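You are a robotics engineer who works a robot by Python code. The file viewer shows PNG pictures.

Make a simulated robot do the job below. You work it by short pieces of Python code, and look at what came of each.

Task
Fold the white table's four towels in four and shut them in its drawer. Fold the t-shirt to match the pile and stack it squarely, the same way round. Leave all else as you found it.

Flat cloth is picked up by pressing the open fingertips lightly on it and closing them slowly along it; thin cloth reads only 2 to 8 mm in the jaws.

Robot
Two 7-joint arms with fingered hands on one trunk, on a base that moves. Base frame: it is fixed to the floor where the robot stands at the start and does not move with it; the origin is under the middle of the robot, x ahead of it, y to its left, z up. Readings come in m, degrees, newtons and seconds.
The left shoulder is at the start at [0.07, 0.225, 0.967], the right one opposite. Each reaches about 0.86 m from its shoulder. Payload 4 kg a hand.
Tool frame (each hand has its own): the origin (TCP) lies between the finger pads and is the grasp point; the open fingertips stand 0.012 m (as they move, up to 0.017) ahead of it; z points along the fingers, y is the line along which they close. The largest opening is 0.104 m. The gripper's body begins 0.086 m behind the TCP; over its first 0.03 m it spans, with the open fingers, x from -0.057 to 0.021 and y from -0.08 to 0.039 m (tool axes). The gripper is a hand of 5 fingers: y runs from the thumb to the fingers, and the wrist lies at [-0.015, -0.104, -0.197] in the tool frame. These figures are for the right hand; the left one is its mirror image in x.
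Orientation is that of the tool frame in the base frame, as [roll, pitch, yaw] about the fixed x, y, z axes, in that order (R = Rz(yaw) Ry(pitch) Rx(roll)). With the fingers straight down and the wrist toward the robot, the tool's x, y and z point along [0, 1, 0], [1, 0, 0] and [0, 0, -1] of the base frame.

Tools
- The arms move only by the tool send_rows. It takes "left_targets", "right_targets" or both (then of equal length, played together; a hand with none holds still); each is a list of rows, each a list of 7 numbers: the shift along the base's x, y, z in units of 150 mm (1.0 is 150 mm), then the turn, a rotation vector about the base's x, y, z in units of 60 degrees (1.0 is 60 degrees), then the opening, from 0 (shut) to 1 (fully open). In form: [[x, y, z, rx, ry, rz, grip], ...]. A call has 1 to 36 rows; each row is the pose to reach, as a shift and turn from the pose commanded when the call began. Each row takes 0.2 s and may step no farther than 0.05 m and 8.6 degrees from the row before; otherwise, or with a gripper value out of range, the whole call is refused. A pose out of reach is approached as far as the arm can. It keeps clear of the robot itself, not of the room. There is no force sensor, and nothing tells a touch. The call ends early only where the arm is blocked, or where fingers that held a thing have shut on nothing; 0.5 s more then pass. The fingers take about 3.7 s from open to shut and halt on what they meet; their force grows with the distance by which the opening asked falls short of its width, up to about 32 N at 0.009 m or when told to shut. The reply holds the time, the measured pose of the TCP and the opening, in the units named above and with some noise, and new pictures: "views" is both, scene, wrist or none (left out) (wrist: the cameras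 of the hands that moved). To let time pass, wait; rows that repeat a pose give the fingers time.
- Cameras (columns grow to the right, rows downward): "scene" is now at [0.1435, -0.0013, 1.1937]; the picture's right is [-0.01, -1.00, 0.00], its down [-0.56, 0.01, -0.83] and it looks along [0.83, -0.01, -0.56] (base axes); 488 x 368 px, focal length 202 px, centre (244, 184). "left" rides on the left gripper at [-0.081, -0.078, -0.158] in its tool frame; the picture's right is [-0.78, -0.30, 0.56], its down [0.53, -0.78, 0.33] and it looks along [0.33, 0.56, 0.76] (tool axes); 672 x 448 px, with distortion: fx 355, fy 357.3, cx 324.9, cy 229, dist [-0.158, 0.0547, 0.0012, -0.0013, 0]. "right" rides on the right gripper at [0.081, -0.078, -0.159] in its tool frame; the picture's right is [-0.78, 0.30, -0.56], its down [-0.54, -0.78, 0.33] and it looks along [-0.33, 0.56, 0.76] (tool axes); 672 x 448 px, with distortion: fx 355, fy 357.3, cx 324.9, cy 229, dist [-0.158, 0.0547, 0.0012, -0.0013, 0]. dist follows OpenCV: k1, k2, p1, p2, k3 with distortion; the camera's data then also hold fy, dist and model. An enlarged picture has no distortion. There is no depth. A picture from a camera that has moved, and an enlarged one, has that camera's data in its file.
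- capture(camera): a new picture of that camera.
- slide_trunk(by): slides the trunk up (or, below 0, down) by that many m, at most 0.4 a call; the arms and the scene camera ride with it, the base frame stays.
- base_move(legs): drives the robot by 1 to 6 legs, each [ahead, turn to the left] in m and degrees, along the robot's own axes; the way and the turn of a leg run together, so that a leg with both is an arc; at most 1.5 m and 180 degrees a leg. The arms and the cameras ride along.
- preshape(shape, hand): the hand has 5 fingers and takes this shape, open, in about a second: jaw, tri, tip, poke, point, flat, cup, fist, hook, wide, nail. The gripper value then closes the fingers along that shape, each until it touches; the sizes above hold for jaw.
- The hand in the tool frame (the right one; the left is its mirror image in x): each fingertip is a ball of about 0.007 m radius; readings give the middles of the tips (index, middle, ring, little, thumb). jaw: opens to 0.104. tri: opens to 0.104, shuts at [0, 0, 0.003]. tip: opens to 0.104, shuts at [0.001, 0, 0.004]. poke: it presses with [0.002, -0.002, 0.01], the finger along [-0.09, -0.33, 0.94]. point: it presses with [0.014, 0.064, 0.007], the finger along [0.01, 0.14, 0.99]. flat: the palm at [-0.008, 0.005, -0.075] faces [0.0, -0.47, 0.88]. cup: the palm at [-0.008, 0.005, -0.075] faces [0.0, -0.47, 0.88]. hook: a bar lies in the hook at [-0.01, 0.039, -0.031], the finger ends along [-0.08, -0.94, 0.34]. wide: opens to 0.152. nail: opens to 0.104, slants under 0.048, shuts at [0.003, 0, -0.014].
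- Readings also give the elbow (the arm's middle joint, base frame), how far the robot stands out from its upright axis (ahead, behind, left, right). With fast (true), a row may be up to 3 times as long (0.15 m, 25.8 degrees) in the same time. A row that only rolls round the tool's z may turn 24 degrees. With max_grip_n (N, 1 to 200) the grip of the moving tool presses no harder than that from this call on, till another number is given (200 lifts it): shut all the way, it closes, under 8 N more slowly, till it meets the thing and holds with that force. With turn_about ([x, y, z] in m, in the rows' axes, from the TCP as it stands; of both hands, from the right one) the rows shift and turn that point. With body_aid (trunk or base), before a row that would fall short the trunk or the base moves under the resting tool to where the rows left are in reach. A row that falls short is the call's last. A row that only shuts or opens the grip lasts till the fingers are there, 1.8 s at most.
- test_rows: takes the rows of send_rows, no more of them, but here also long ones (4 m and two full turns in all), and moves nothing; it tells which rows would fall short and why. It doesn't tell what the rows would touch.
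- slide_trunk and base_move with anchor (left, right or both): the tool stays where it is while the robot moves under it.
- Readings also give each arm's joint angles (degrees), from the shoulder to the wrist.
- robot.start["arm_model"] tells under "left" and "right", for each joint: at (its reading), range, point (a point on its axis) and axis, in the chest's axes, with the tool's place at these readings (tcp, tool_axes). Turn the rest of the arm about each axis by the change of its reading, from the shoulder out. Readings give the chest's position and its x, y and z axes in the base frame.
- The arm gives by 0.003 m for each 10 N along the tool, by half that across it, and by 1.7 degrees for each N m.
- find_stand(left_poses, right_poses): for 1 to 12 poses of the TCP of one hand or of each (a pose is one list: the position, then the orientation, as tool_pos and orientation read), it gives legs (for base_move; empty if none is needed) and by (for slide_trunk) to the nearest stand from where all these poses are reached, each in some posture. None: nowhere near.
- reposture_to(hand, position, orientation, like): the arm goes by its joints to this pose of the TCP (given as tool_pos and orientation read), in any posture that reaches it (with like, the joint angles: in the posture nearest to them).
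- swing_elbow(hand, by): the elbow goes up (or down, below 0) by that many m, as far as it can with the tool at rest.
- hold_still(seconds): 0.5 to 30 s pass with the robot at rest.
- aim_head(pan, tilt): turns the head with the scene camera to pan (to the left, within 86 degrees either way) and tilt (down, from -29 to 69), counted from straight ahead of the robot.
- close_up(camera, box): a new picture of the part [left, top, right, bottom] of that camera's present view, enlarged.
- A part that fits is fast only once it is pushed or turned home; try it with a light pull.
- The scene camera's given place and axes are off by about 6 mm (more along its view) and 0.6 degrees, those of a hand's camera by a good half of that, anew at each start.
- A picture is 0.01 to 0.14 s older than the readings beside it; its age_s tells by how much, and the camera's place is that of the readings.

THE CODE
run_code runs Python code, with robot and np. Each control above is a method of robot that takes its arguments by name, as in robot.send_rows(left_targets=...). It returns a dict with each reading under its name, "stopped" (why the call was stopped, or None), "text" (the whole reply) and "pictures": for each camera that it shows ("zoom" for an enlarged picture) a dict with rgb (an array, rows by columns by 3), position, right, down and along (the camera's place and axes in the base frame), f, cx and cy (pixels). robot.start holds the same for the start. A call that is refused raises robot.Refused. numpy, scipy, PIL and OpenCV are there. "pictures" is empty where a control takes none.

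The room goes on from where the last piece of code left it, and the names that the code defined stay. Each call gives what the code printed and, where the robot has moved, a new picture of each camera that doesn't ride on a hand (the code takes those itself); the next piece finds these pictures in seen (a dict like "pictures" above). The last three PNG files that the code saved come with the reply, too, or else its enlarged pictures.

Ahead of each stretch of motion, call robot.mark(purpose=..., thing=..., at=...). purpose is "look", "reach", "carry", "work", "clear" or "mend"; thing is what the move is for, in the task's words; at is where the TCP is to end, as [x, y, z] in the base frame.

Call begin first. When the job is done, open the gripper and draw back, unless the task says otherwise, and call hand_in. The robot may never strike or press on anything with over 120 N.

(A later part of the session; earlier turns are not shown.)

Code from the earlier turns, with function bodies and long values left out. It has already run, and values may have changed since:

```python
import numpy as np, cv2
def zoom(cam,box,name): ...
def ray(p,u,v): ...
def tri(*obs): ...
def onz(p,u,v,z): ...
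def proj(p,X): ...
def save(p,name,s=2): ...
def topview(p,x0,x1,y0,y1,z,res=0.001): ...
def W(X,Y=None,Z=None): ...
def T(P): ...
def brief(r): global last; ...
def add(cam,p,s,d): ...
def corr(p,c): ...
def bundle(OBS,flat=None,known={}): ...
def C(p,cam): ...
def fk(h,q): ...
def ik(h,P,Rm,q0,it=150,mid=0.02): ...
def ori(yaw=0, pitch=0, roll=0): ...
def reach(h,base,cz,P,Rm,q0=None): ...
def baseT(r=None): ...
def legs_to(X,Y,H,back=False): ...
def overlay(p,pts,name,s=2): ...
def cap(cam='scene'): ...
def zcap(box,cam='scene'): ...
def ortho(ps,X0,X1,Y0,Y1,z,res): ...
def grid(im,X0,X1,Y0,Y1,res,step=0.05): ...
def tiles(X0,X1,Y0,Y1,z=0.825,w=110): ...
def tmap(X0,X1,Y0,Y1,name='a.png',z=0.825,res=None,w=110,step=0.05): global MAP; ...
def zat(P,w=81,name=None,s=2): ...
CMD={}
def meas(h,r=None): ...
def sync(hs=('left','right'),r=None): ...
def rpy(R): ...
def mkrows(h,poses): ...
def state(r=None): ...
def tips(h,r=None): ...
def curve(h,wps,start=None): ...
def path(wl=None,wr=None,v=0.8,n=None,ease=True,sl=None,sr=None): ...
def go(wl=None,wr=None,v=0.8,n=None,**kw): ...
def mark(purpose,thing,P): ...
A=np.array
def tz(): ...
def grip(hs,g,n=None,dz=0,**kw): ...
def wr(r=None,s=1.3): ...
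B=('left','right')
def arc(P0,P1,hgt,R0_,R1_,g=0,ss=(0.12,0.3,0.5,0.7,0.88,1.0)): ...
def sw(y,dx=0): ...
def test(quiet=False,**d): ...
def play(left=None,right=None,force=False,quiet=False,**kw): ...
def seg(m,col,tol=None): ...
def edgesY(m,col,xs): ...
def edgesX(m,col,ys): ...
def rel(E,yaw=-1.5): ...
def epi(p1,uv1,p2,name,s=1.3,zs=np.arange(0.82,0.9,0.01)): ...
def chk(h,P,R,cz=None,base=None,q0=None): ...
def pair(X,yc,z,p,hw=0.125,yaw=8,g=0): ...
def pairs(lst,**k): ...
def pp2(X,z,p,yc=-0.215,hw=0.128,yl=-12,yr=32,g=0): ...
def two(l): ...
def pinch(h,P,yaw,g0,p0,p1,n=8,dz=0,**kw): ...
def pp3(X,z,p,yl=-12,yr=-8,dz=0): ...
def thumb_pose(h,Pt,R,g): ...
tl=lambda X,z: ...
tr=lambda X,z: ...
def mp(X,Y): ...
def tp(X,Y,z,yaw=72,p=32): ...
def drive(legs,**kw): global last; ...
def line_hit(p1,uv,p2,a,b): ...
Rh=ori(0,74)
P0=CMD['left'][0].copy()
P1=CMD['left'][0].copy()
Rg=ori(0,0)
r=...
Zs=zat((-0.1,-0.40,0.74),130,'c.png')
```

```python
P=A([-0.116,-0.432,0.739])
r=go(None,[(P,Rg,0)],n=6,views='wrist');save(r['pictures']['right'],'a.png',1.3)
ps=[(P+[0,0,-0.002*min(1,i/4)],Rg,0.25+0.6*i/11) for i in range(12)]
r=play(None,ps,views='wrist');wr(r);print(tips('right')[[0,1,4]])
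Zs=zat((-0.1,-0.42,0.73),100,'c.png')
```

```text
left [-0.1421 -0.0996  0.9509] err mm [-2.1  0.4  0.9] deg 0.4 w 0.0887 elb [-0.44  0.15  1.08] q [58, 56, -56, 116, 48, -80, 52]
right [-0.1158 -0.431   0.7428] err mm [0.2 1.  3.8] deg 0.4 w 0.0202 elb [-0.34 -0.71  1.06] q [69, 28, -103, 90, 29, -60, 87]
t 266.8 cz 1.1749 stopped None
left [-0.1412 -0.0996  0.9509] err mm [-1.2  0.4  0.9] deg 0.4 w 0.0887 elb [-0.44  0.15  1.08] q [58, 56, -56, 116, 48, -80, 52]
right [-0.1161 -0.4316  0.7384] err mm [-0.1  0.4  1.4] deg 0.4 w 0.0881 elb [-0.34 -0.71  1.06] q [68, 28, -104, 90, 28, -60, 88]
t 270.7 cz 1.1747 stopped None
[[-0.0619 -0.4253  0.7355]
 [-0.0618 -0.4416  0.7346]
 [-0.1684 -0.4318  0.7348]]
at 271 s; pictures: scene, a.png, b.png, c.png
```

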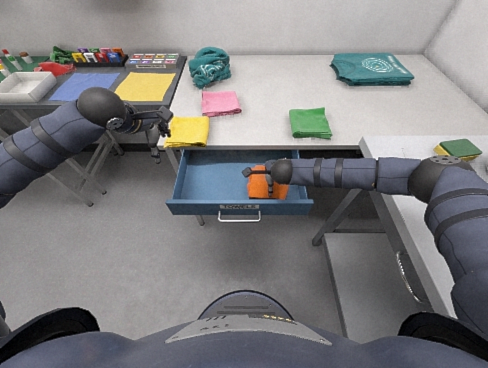

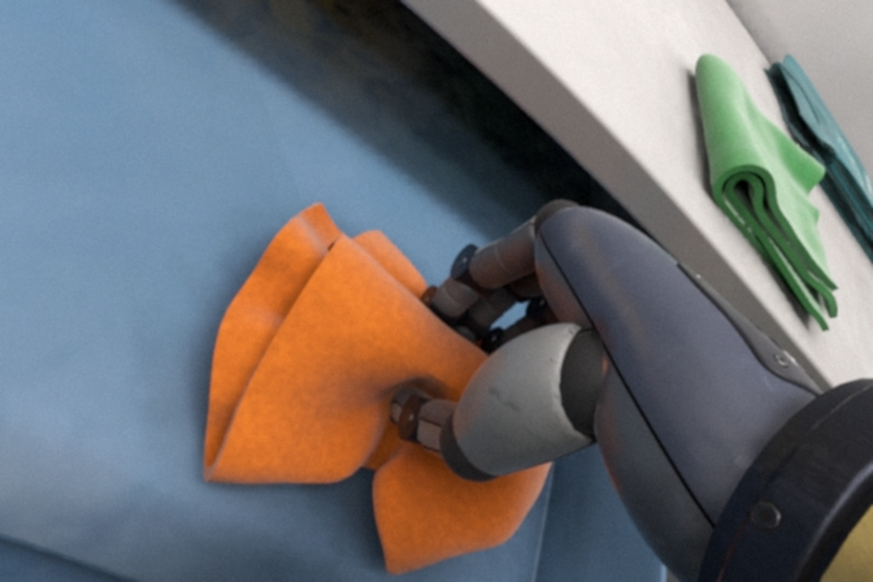

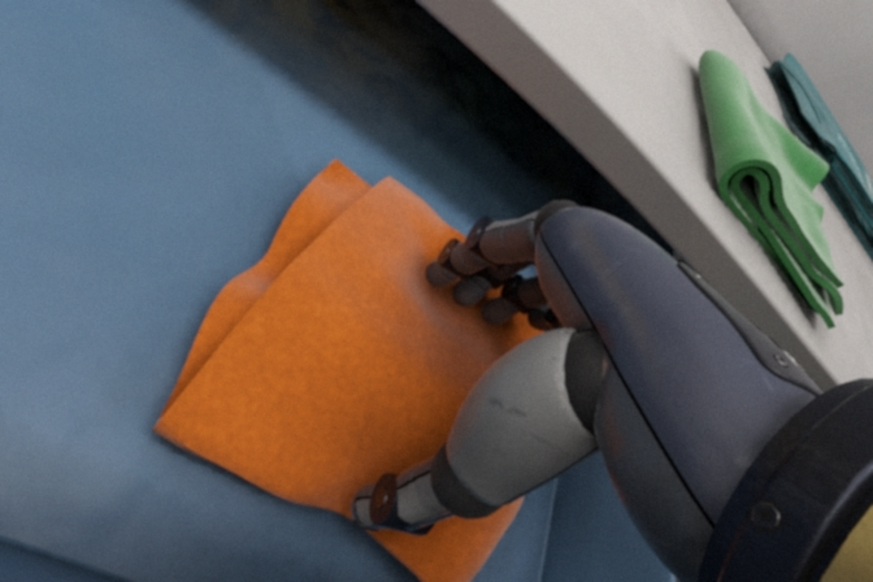

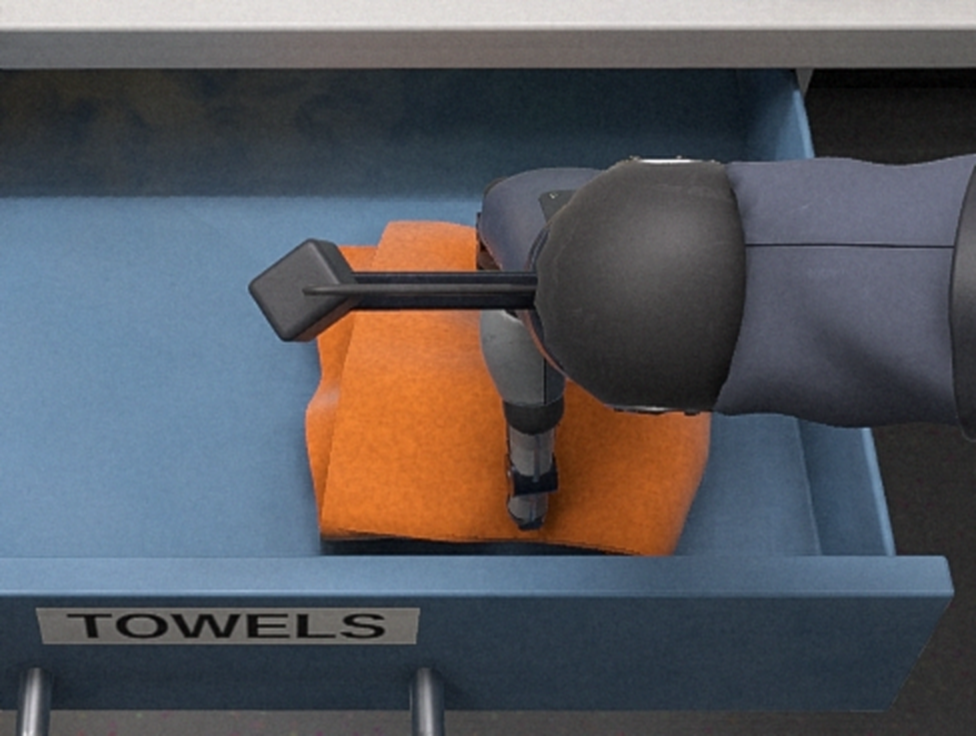

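```python
mark('clear','orange towel',(-0.10,-0.60,0.96))
r=go(None,[(P+[0,0,0.04],Rg,0.85),(A([-0.115,-0.47,0.88]),Rg,0.85),(A([-0.10,-0.61,0.96]),Rg,0.85)],v=0.85,views='wrist');wr(r)
Zs=zat((-0.1,-0.42,0.73),100,'a.png')
mark('reach','pink towel',(0.07,-0.10,0.95))
r=drive([[0.205,0]])
m=tmap(-0.28,0.40,-0.75,0.0,'c.png',z=0.84)
```

```text
left [-0.141  -0.0997  0.9503] err mm [-1.   0.3  0.3] deg 0.3 w 0.0887 elb [-0.44  0.15  1.08] q [58, 56, -56, 116, 48, -80, 52]
right [-0.1003 -0.6101  0.9597] err mm [-0.3 -0.1 -0.3] deg 0.4 w 0.0875 elb [-0.43 -0.84  1.18] q [91, 58, -95, 106, 60, -62, 55]
t 273.0 cz 1.1755 stopped None
base [-0.4781 -0.3426 -0.2   ] stopped None
at 274 s; pictures: scene, b.png, a.png, c.png
```

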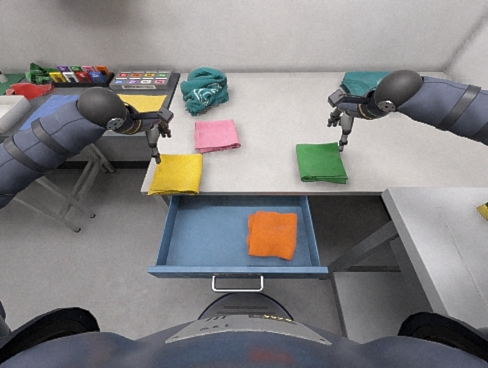

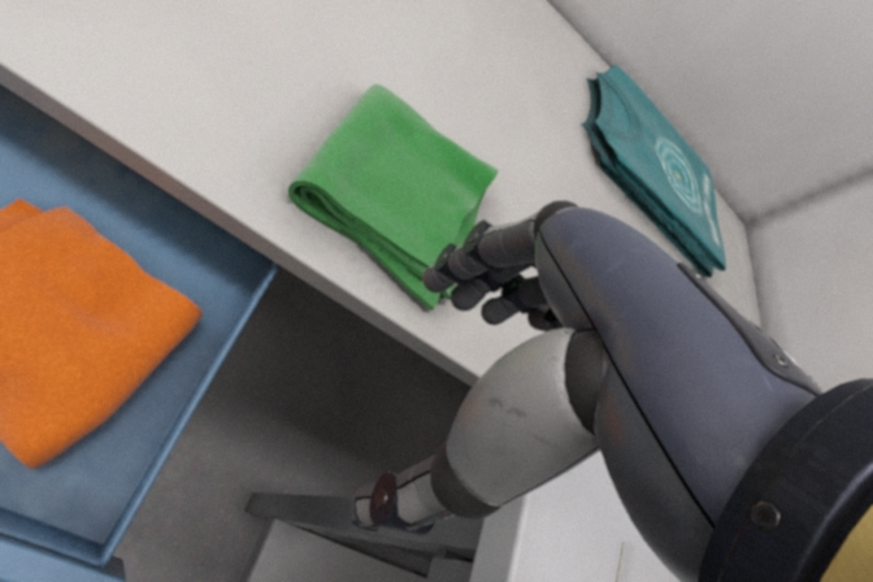

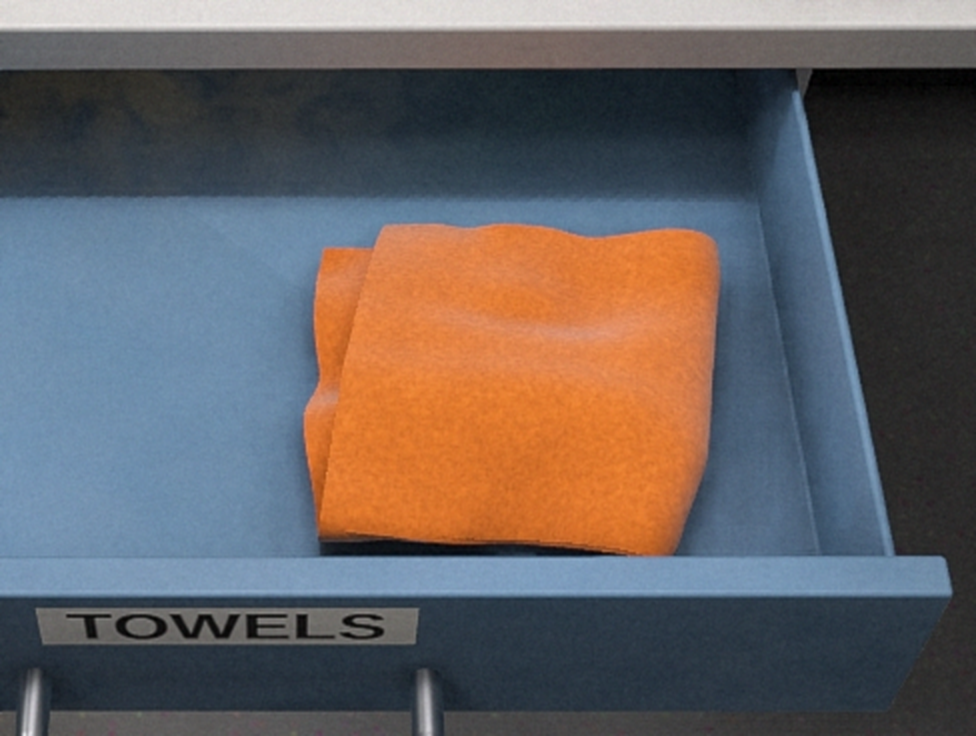

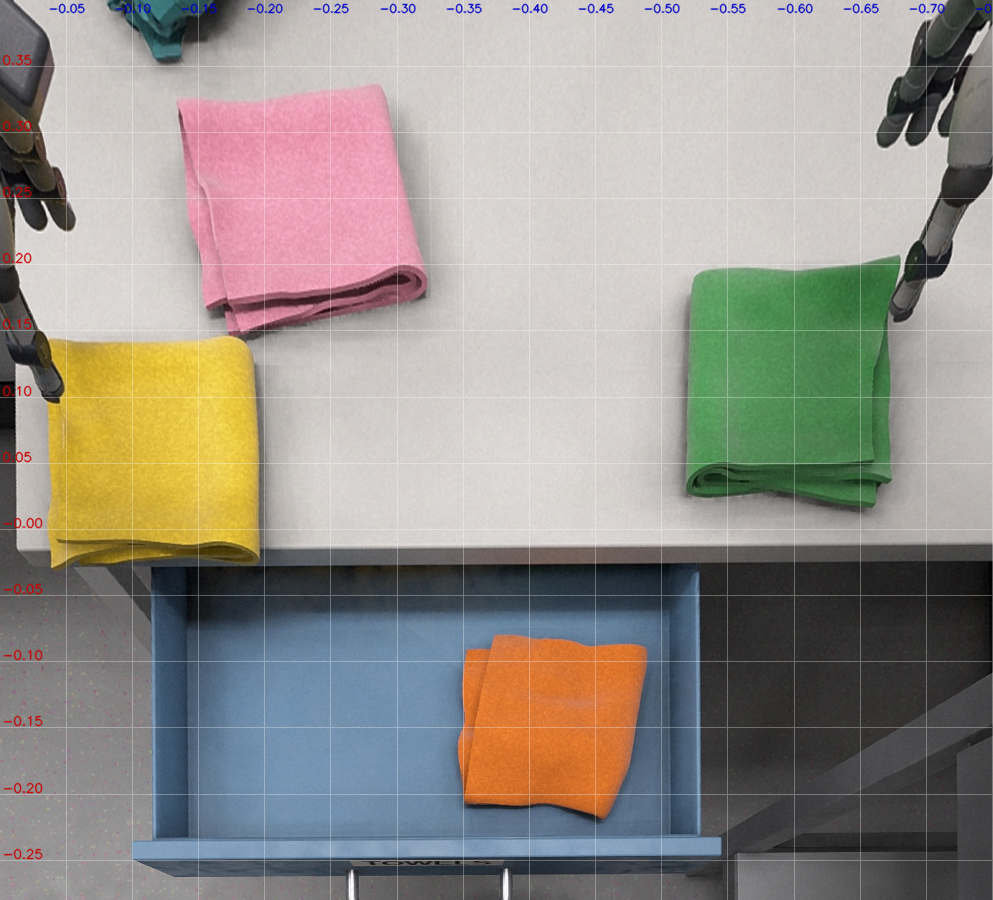

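```python
m=tmap(-0.25,0.02,-0.58,-0.28,'a.png',z=0.735,w=70)
Rc=cap('right');save(Rc,'b.png',1.3);Lc=cap('left');save(Lc,'c.png',1.3)
```

```text
at 274 s; pictures: a.png, b.png, c.png
```

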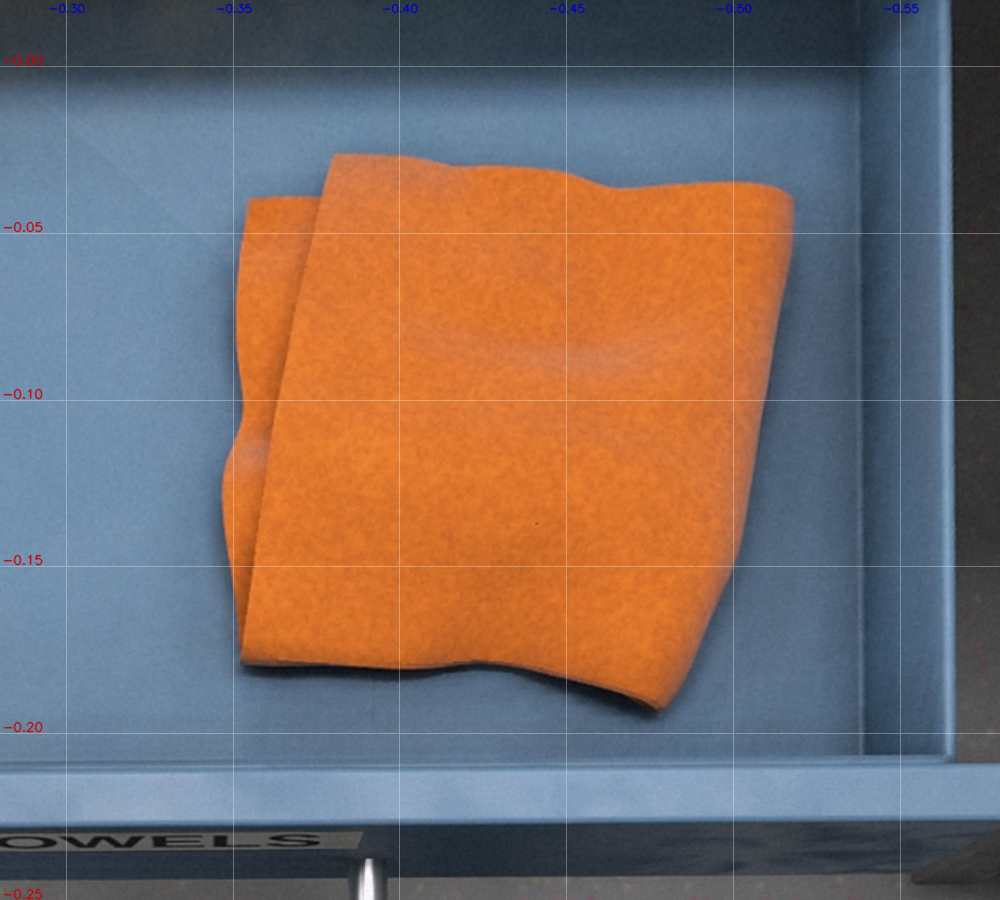

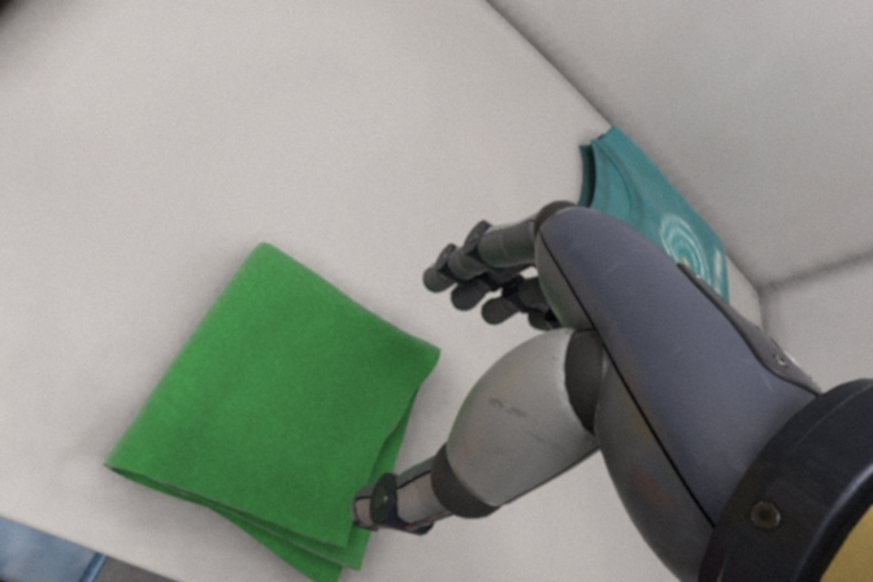

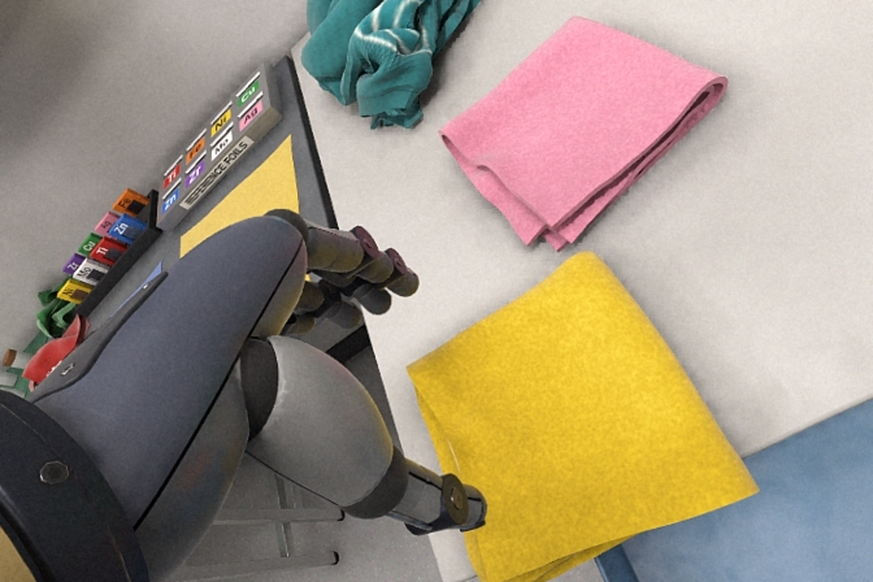

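```python
import inspect
print(state())
p=cap('scene'); save(p,'s.png',2)
m=tmap(-0.3,0.75,-0.8,0.05,'m.png')
```

```text
left [ 0.0704 -0.1001  0.9489] err mm [0. 0. 0.] deg 0.0 w 0.0887 elb [-0.24  0.15  1.08] q [58, 56, -56, 116, 48, -80, 52]
right [ 0.1113 -0.6102  0.9577] err mm [0. 0. 0.] deg 0.0 w 0.0875 elb [-0.22 -0.84  1.18] q [91, 58, -95, 106, 60, -63, 55]
t 274.5 cz 1.1755 stopped None
None
at 274 s; pictures: s.png, m.png
```

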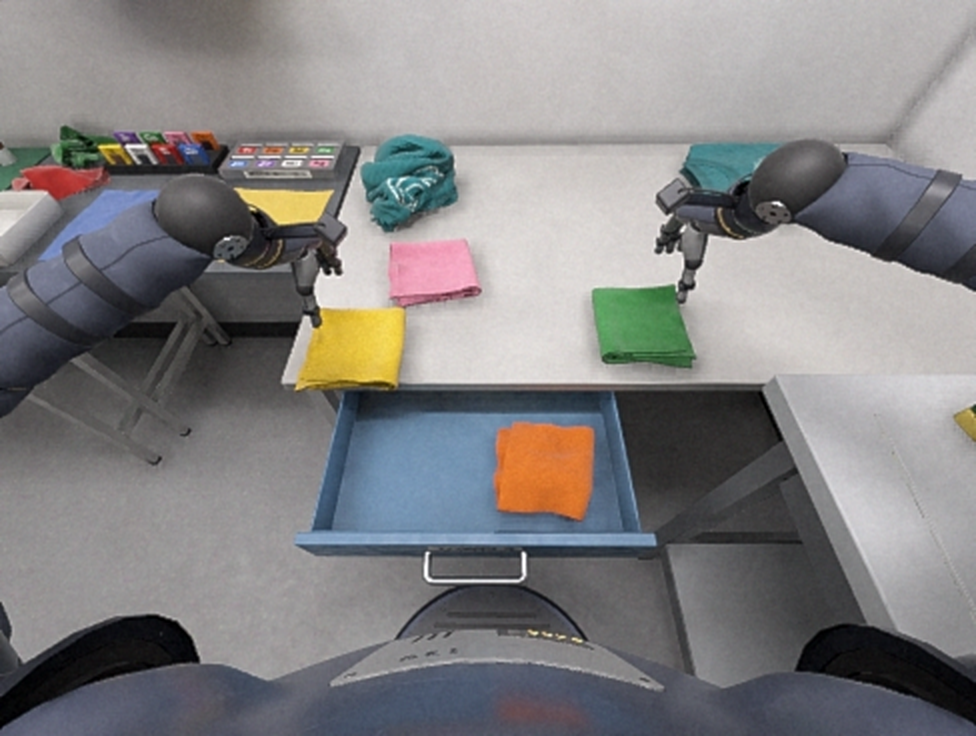

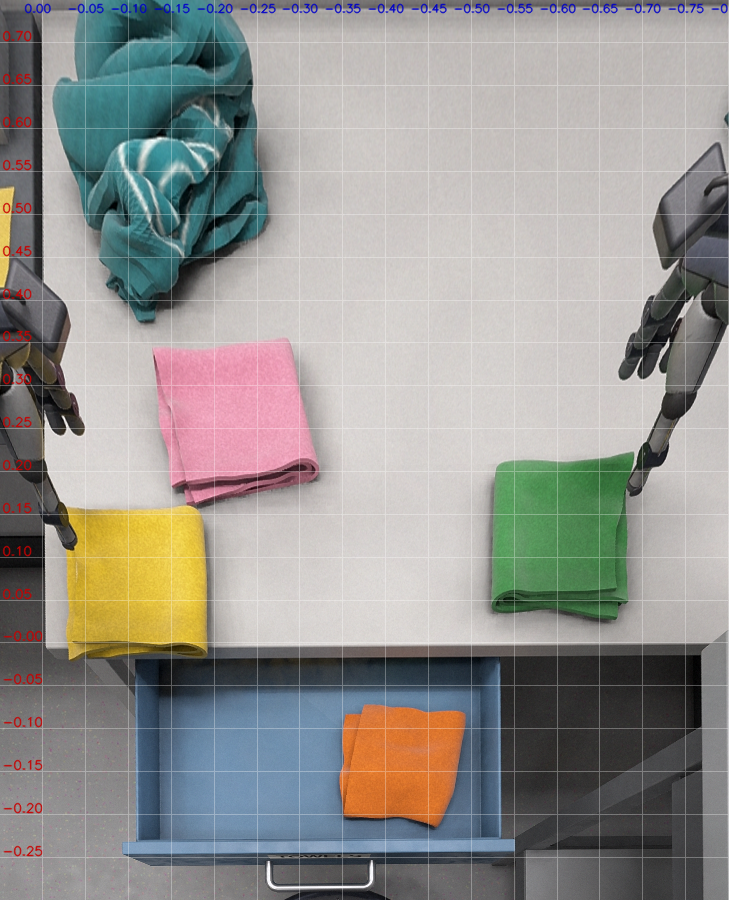

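```python
Pp=A([0.254,-0.232,0.845]); Pg=A([0.120,-0.593,0.845])
mark('reach','pink and green towels',Pp)
wl=[(A([0.20,-0.195,0.925]),ori(6,0),0.85),(Pp+A([0,0,0.03]),ori(8,0),0.85),(Pp,ori(8,0),0.85)]
wr_=[(A([0.118,-0.598,0.915]),ori(0,0),0.85),(Pg+A([0,0,0.03]),ori(0,0),0.85),(Pg,ori(0,0),0.85)]
r=go(wl,wr_,v=0.7,views='wrist')
wr(r)
print(tips('left'),tips('right'))
```

```text
left [ 0.2507 -0.2322  0.8471] err mm [-3.3 -0.2  2.1] deg 0.4 w 0.0887 elb [-0.11 -0.06  1.05] q [65, 15, -65, 58, 32, -66, 51]
right [ 0.1166 -0.5933  0.8474] err mm [-3.4 -0.3  2.4] deg 0.2 w 0.0875 elb [-0.2  -0.82  1.13] q [79, 52, -99, 100, 46, -53, 65]
t 276.5 cz 1.1757 stopped None
[[ 0.3022 -0.231   0.8434]
 [ 0.3007 -0.2147  0.8429]
 [ 0.2989 -0.1975  0.8461]
 [ 0.2964 -0.1826  0.863 ]
 [ 0.2001 -0.2391  0.8438]] [[ 0.1677 -0.5874  0.8438]
 [ 0.1676 -0.6044  0.8443]
 [ 0.1682 -0.6212  0.8477]
 [ 0.1688 -0.6366  0.8637]
 [ 0.0643 -0.5931  0.8439]]
at 276 s; pictures: scene, a.png, b.png
```

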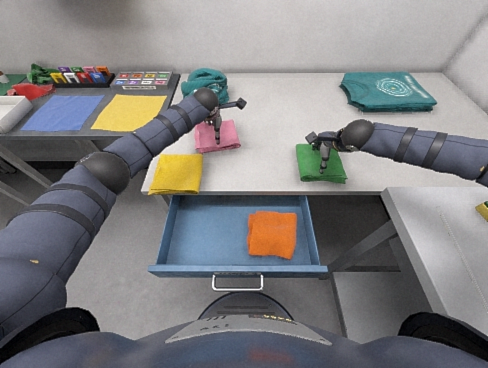

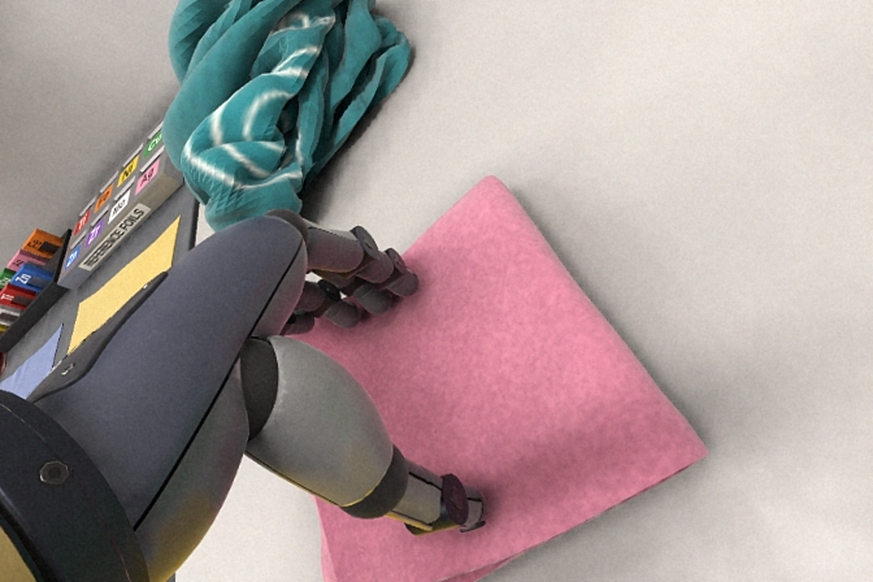

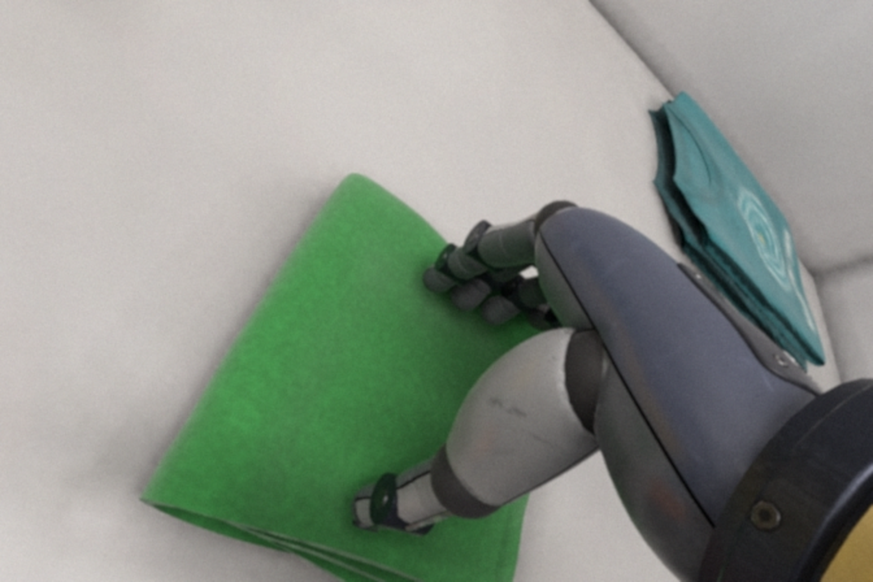

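```python
sync()
print(CMD['left'][0],CMD['right'][0],CMD['left'][2],CMD['right'][2])
mark('reach','pink and green towels',CMD['left'][0])
Pl=CMD['left'][0].copy(); Pr=CMD['right'][0].copy()
Pl[2]=0.8445; Pr[2]=0.8445
CMD['left']=(CMD['left'][0],CMD['left'][1],0.85) if isinstance(CMD['left'],tuple) else CMD['left']
print(type(CMD['left']))
import dis
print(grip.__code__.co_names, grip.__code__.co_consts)
```

```text
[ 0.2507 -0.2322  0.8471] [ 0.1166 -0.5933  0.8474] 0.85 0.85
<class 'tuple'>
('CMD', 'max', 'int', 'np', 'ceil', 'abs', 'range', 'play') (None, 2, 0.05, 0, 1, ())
at 276 s; pictures: none, as the robot has not moved
```

```python
def rows_grip(hs,gs,dzs):
    out={}
    for h in hs:
        P0,R0_,g0=CMD[h]
        out[h]=[(P0+A([0,0,dz]),R0_,g) for g,dz in zip(gs,dzs)]
    return out
pp=path([(CMD['left'][0],CMD['left'][1],0.85)],None,n=1)
print(type(pp),pp)
```

```text
<class 'dict'> {'left': [(array([ 0.2507, -0.2322,  0.8471]), array([[-0.134 ,  0.991 ,  0.0035],
       [ 0.991 ,  0.134 ,  0.0005],
       [-0.    ,  0.0035, -1.    ]]), np.float64(0.85))]}
at 276 s; pictures: none, as the robot has not moved
```

```python
gs=[0.85]+list(np.linspace(0.85,0,16)[1:]); dzs=[-0.0025]*16
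pp=rows_grip(B,gs,dzs)
r=play(**pp,max_grip_n=14,views='none')
mark('carry','pink and green towels',A([-0.115,-0.205,0.739]))
wl=[(A([0.245,-0.23,0.90]),ori(8,0),0),(A([0.20,-0.226,0.945]),ori(6,0),0)]
wr_=[(A([0.113,-0.59,0.90]),ori(0,0),0),(A([0.085,-0.565,0.945]),ori(0,0),0)]
r=go(wl,wr_,v=0.6,views='wrist')
wr(r)
zat(A([0.15,-0.4,0.88]),200,'z.png')
```

```text
left [ 0.2507 -0.2322  0.8456] err mm [0. 0. 1.] deg 0.0 w 0.0216 elb [-0.11 -0.06  1.05] q [65, 15, -65, 58, 32, -66, 51]
right [ 0.1165 -0.593   0.8462] err mm [-0.   0.3  1.3] deg 0.1 w 0.0227 elb [-0.2  -0.82  1.13] q [79, 52, -99, 100, 45, -53, 65]
t 281.4 cz 1.1756 stopped None
left [ 0.2003 -0.226   0.945 ] err mm [ 0.3 -0.   0. ] deg 0.3 w 0.017 elb [-0.12 -0.01  1.07] q [69, 24, -62, 80, 37, -82, 54]
right [ 0.0849 -0.5648  0.9447] err mm [-0.1  0.2 -0.3] deg 0.2 w 0.0207 elb [-0.2  -0.83  1.17] q [89, 55, -95, 112, 54, -67, 66]
t 282.9 cz 1.1751 stopped None
at 284 s; pictures: scene, a.png, b.png, z.png
```

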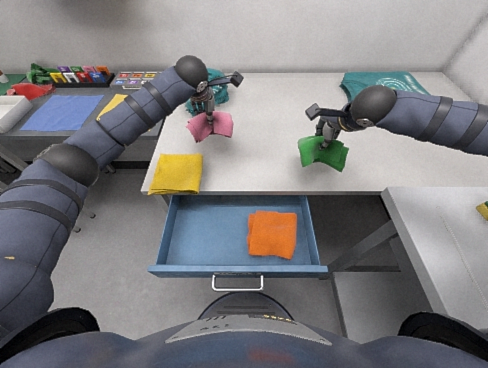

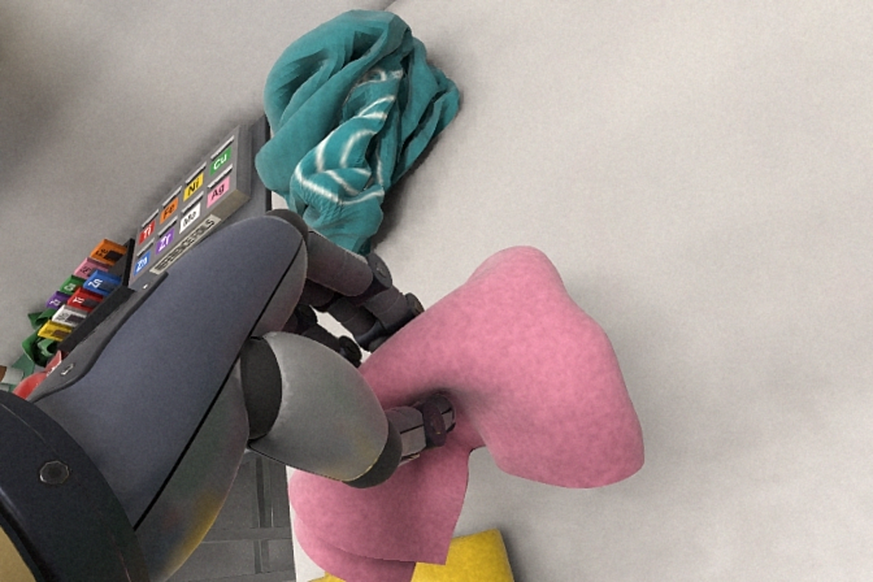

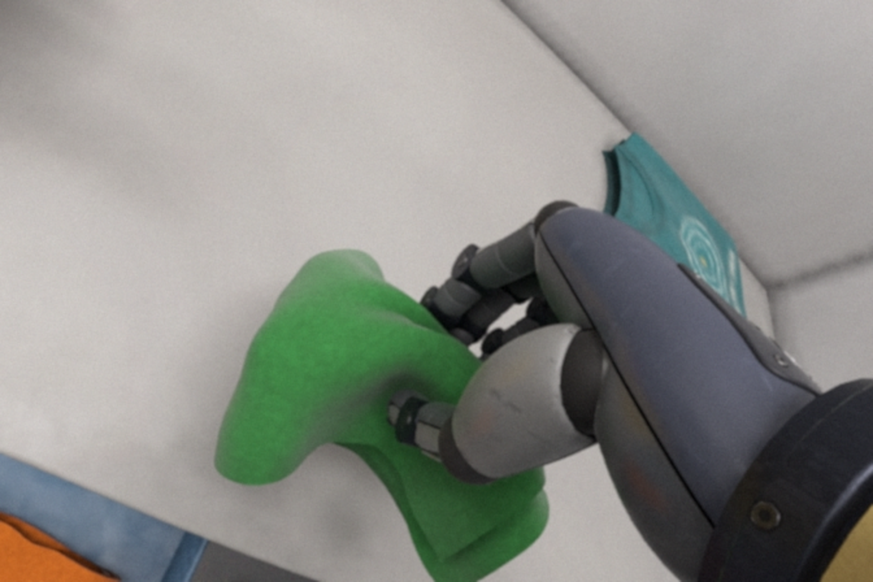

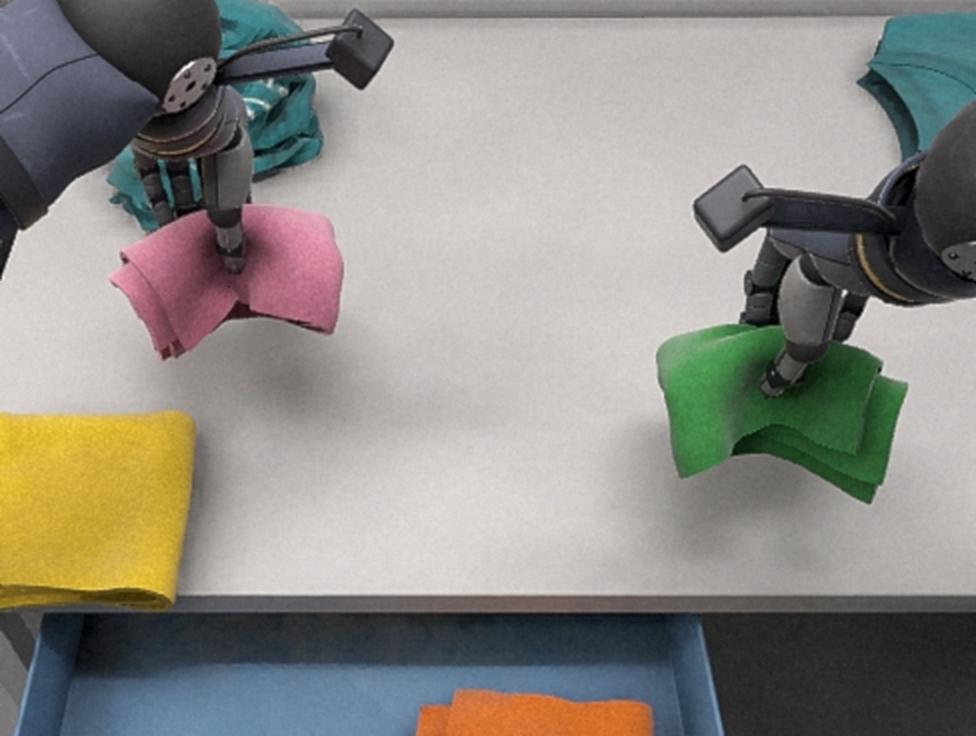

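```python
mark('carry','pink and green towels',A([-0.115,-0.2,0.739]))
wl=[(A([0.03,-0.225,0.94]),ori(2,0),0),(A([-0.09,-0.21,0.90]),ori(0,0),0),(A([-0.115,-0.203,0.83]),ori(0,0),0),(A([-0.115,-0.203,0.775]),ori(0,0),0)]
wr_=[(A([-0.02,-0.50,0.94]),ori(0,0),0),(A([-0.10,-0.45,0.905]),ori(0,0),0),(A([-0.115,-0.432,0.845]),ori(0,0),0),(A([-0.115,-0.432,0.792]),ori(0,0),0)]
r=go(wl,wr_,v=0.7,views='wrist')
wr(r)
zat(A([-0.11,-0.32,0.74]),170,'z.png')
```

```text
left [-0.115  -0.203   0.7747] err mm [ 0.  -0.  -0.3] deg 0.5 w 0.016 elb [-0.28  0.12  0.99] q [34, 49, -80, 134, 5, -86, 83]
right [-0.1145 -0.4315  0.7911] err mm [ 0.5  0.5 -0.9] deg 0.1 w 0.0205 elb [-0.15 -0.74  1.06] q [68, 34, -113, 132, 17, -90, 110]
t 286.6 cz 1.1755 stopped None
at 287 s; pictures: scene, a.png, b.png, z.png
```

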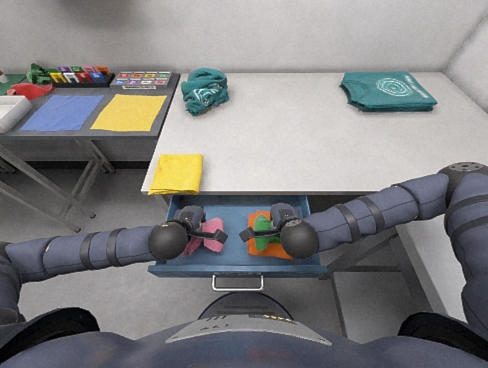

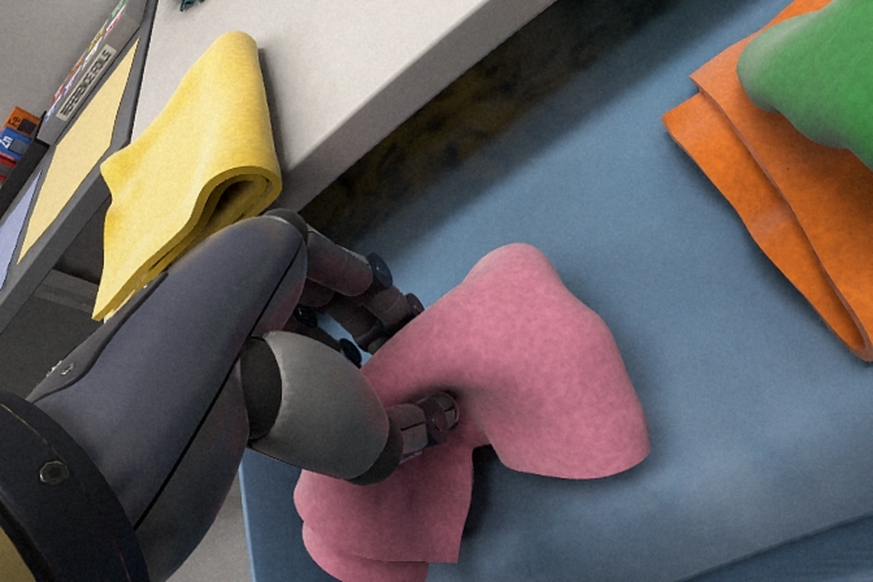

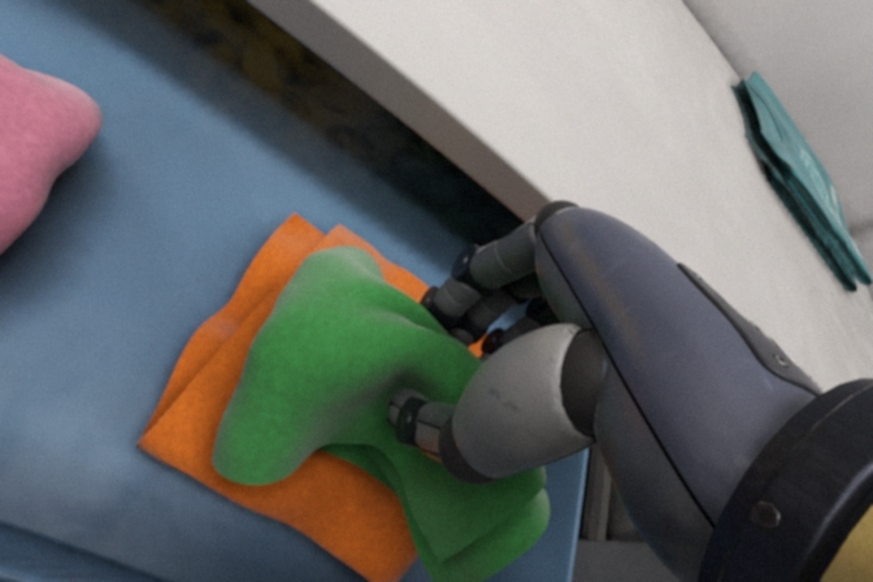

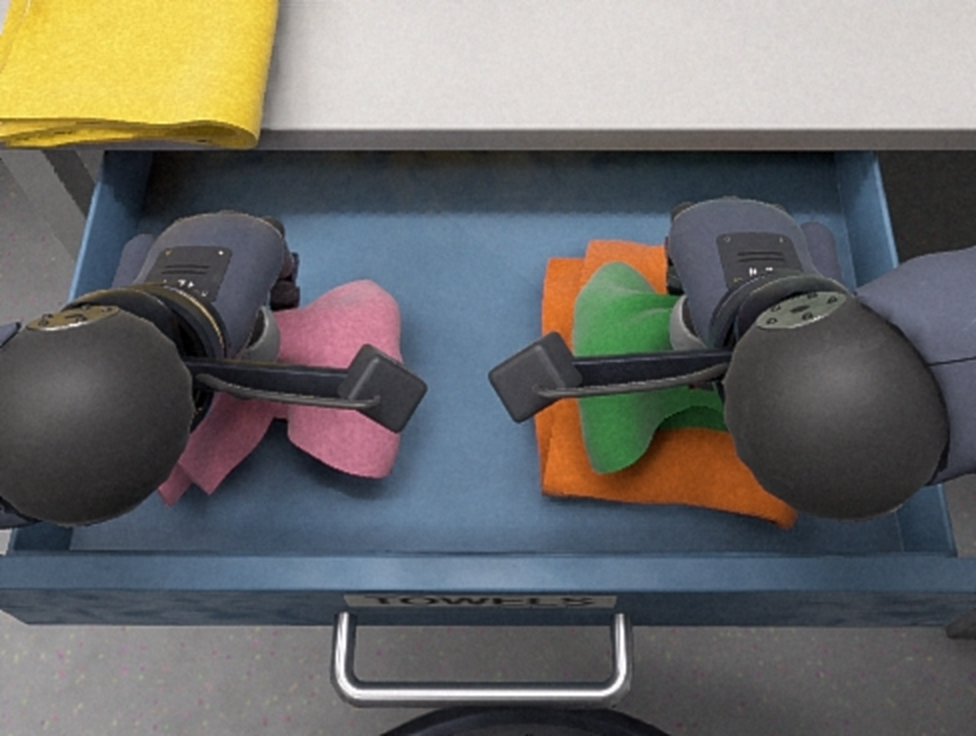

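```python
r=go([(A([-0.115,-0.205,0.739]),ori(0,0),0)],[(A([-0.113,-0.432,0.7545]),ori(0,0),0)],n=4,views='none')
mark('clear','pink and green towels',A([-0.115,-0.205,0.80]))
gs=list(np.linspace(0.22,0.85,13)); dzs=list(np.linspace(0,-0.002,13))
pp=rows_grip(B,gs,dzs)
r=play(**pp,views='wrist')
wr(r)
zat(A([-0.11,-0.32,0.74]),170,'z.png')
```

```text
left [-0.1153 -0.2056  0.7411] err mm [-0.3 -0.6  2.1] deg 0.4 w 0.0163 elb [-0.28  0.11  0.98] q [32, 48, -82, 129, 1, -81, 85]
right [-0.112  -0.4313  0.758 ] err mm [1.  0.7 3.5] deg 0.4 w 0.0208 elb [-0.16 -0.74  1.05] q [65, 33, -115, 128, 12, -87, 111]
t 288.0 cz 1.176 stopped None
left [-0.1144 -0.2049  0.7382] err mm [0.6 0.1 1.2] deg 0.4 w 0.0805 elb [-0.28  0.11  0.98] q [32, 48, -82, 128, 0, -81, 85]
right [-0.1129 -0.4313  0.7525] err mm [0.1 0.7 0. ] deg 0.2 w 0.0872 elb [-0.16 -0.74  1.04] q [64, 33, -115, 127, 12, -87, 111]
t 294.9 cz 1.1758 stopped None
at 295 s; pictures: scene, a.png, b.png, z.png
```

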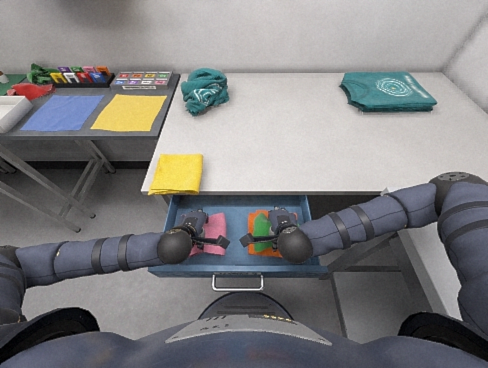

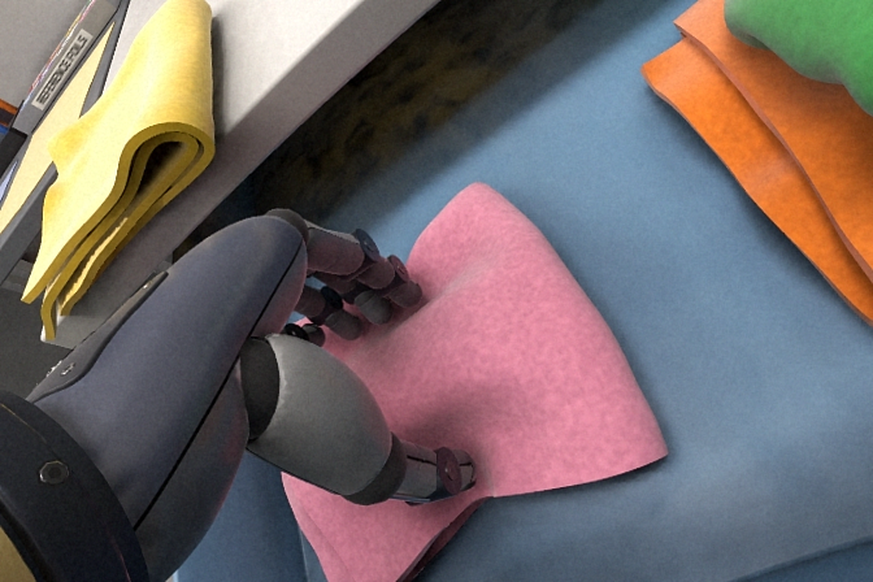

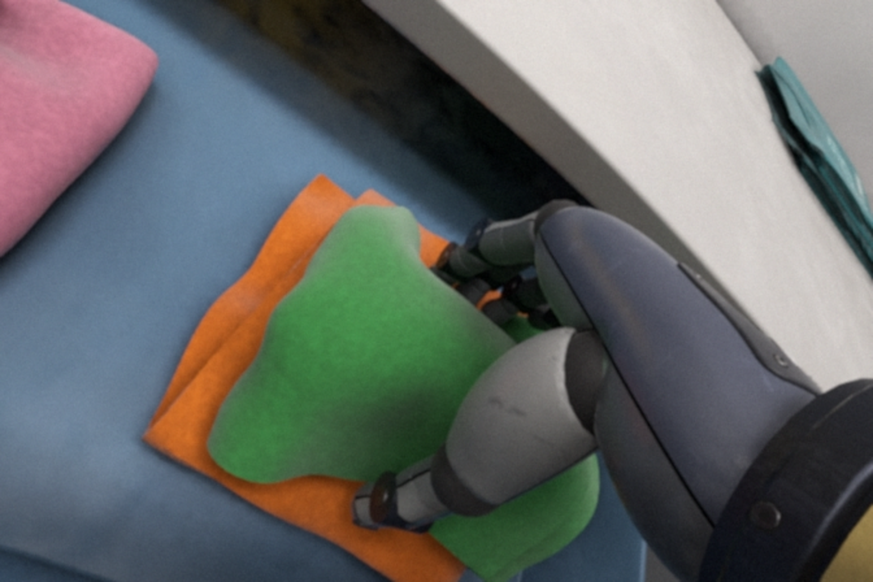

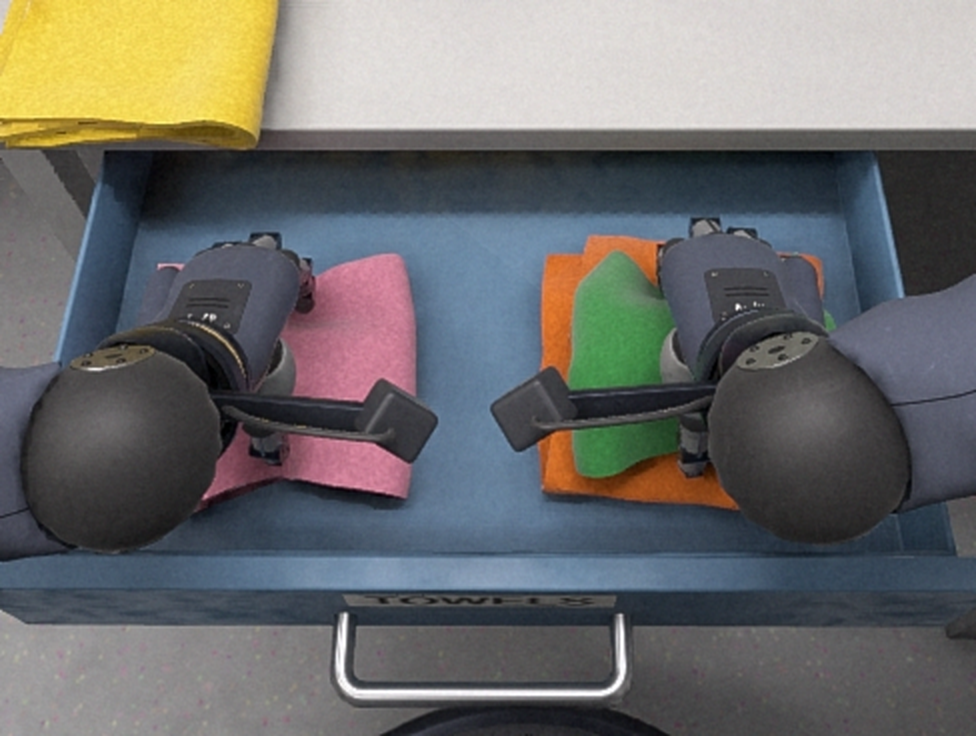

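```python
mark('clear','pink and green towels',A([-0.09,-0.16,0.90]))
wl=[(A([-0.115,-0.205,0.79]),ori(0,0),0.85),(A([-0.105,-0.17,0.87]),ori(0,0),0.85),(A([-0.06,-0.13,0.91]),ori(0,0),0.85)]
wr_=[(A([-0.113,-0.432,0.80]),ori(0,0),0.85),(A([-0.108,-0.45,0.85]),ori(0,0),0.85),(A([-0.09,-0.49,0.885]),ori(0,0),0.85)]
r=go(wl,wr_,v=0.6,views='wrist')
wr(r)
zat(A([-0.11,-0.32,0.74]),130,'z.png')
```

```text
left hand would fall short: row 5, 6 (row 5: joint 4 at its end (1 is at the shoulder); short by 0.017 m and 0.0 degrees; another posture of the arm reaches the last pose; with body_aid the robot looks for a place from which the rows are in reach)
Traceback (most recent call last):
  File "code112", line 4, in <module>
    r=go(wl,wr_,v=0.6,views='wrist')
  File "code13", line 63, in go
    def go(wl=None,wr=None,v=0.8,n=None,**kw): return play(**path(wl,wr,v,n),**kw)
                                                      ~~~~^^^^^^^^^^^^^^^^^^^^^^^^
  File "code25", line 13, in play
    if not force and not test(left=left,right=right): raise RuntimeError('not in reach; nothing moved')
                                                      ^^^^^^^^^^^^^^^^^^^^^^^^^^^^^^^^^^^^^^^^^^^^^^^^^
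RuntimeError: not in reach; nothing moved
at 295 s; pictures: scene
```

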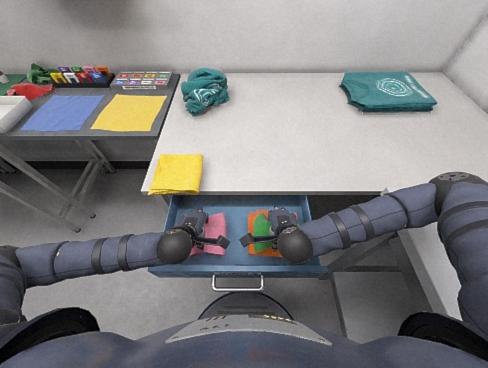

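```python
mark('clear','pink and green towels',A([0.03,-0.14,0.93]))
wl=[(A([-0.115,-0.207,0.79]),ori(0,0),0.85),(A([-0.095,-0.212,0.875]),ori(0,0),0.85),(A([-0.04,-0.195,0.92]),ori(0,0),0.85),(A([0.04,-0.135,0.925]),ori(0,0),0.85)]
wr_=[(A([-0.113,-0.432,0.79]),ori(0,0),0.85),(A([-0.108,-0.435,0.83]),ori(0,0),0.85),(A([-0.095,-0.45,0.865]),ori(0,0),0.85),(A([-0.075,-0.47,0.89]),ori(0,0),0.85)]
r=go(wl,wr_,v=0.6,views='wrist')
wr(r)
zat(A([-0.11,-0.32,0.74]),130,'z.png')
```

```text
left [ 0.0402 -0.1346  0.9245] err mm [ 0.2  0.4 -0.5] deg 0.4 w 0.0887 elb [-0.23  0.14  1.06] q [55, 54, -58, 121, 42, -83, 59]
right [-0.0743 -0.4694  0.89  ] err mm [0.7 0.6 0. ] deg 0.2 w 0.0871 elb [-0.17 -0.79  1.14] q [82, 45, -103, 139, 35, -87, 99]
t 297.9 cz 1.1756 stopped None
at 298 s; pictures: scene, a.png, b.png, z.png
```

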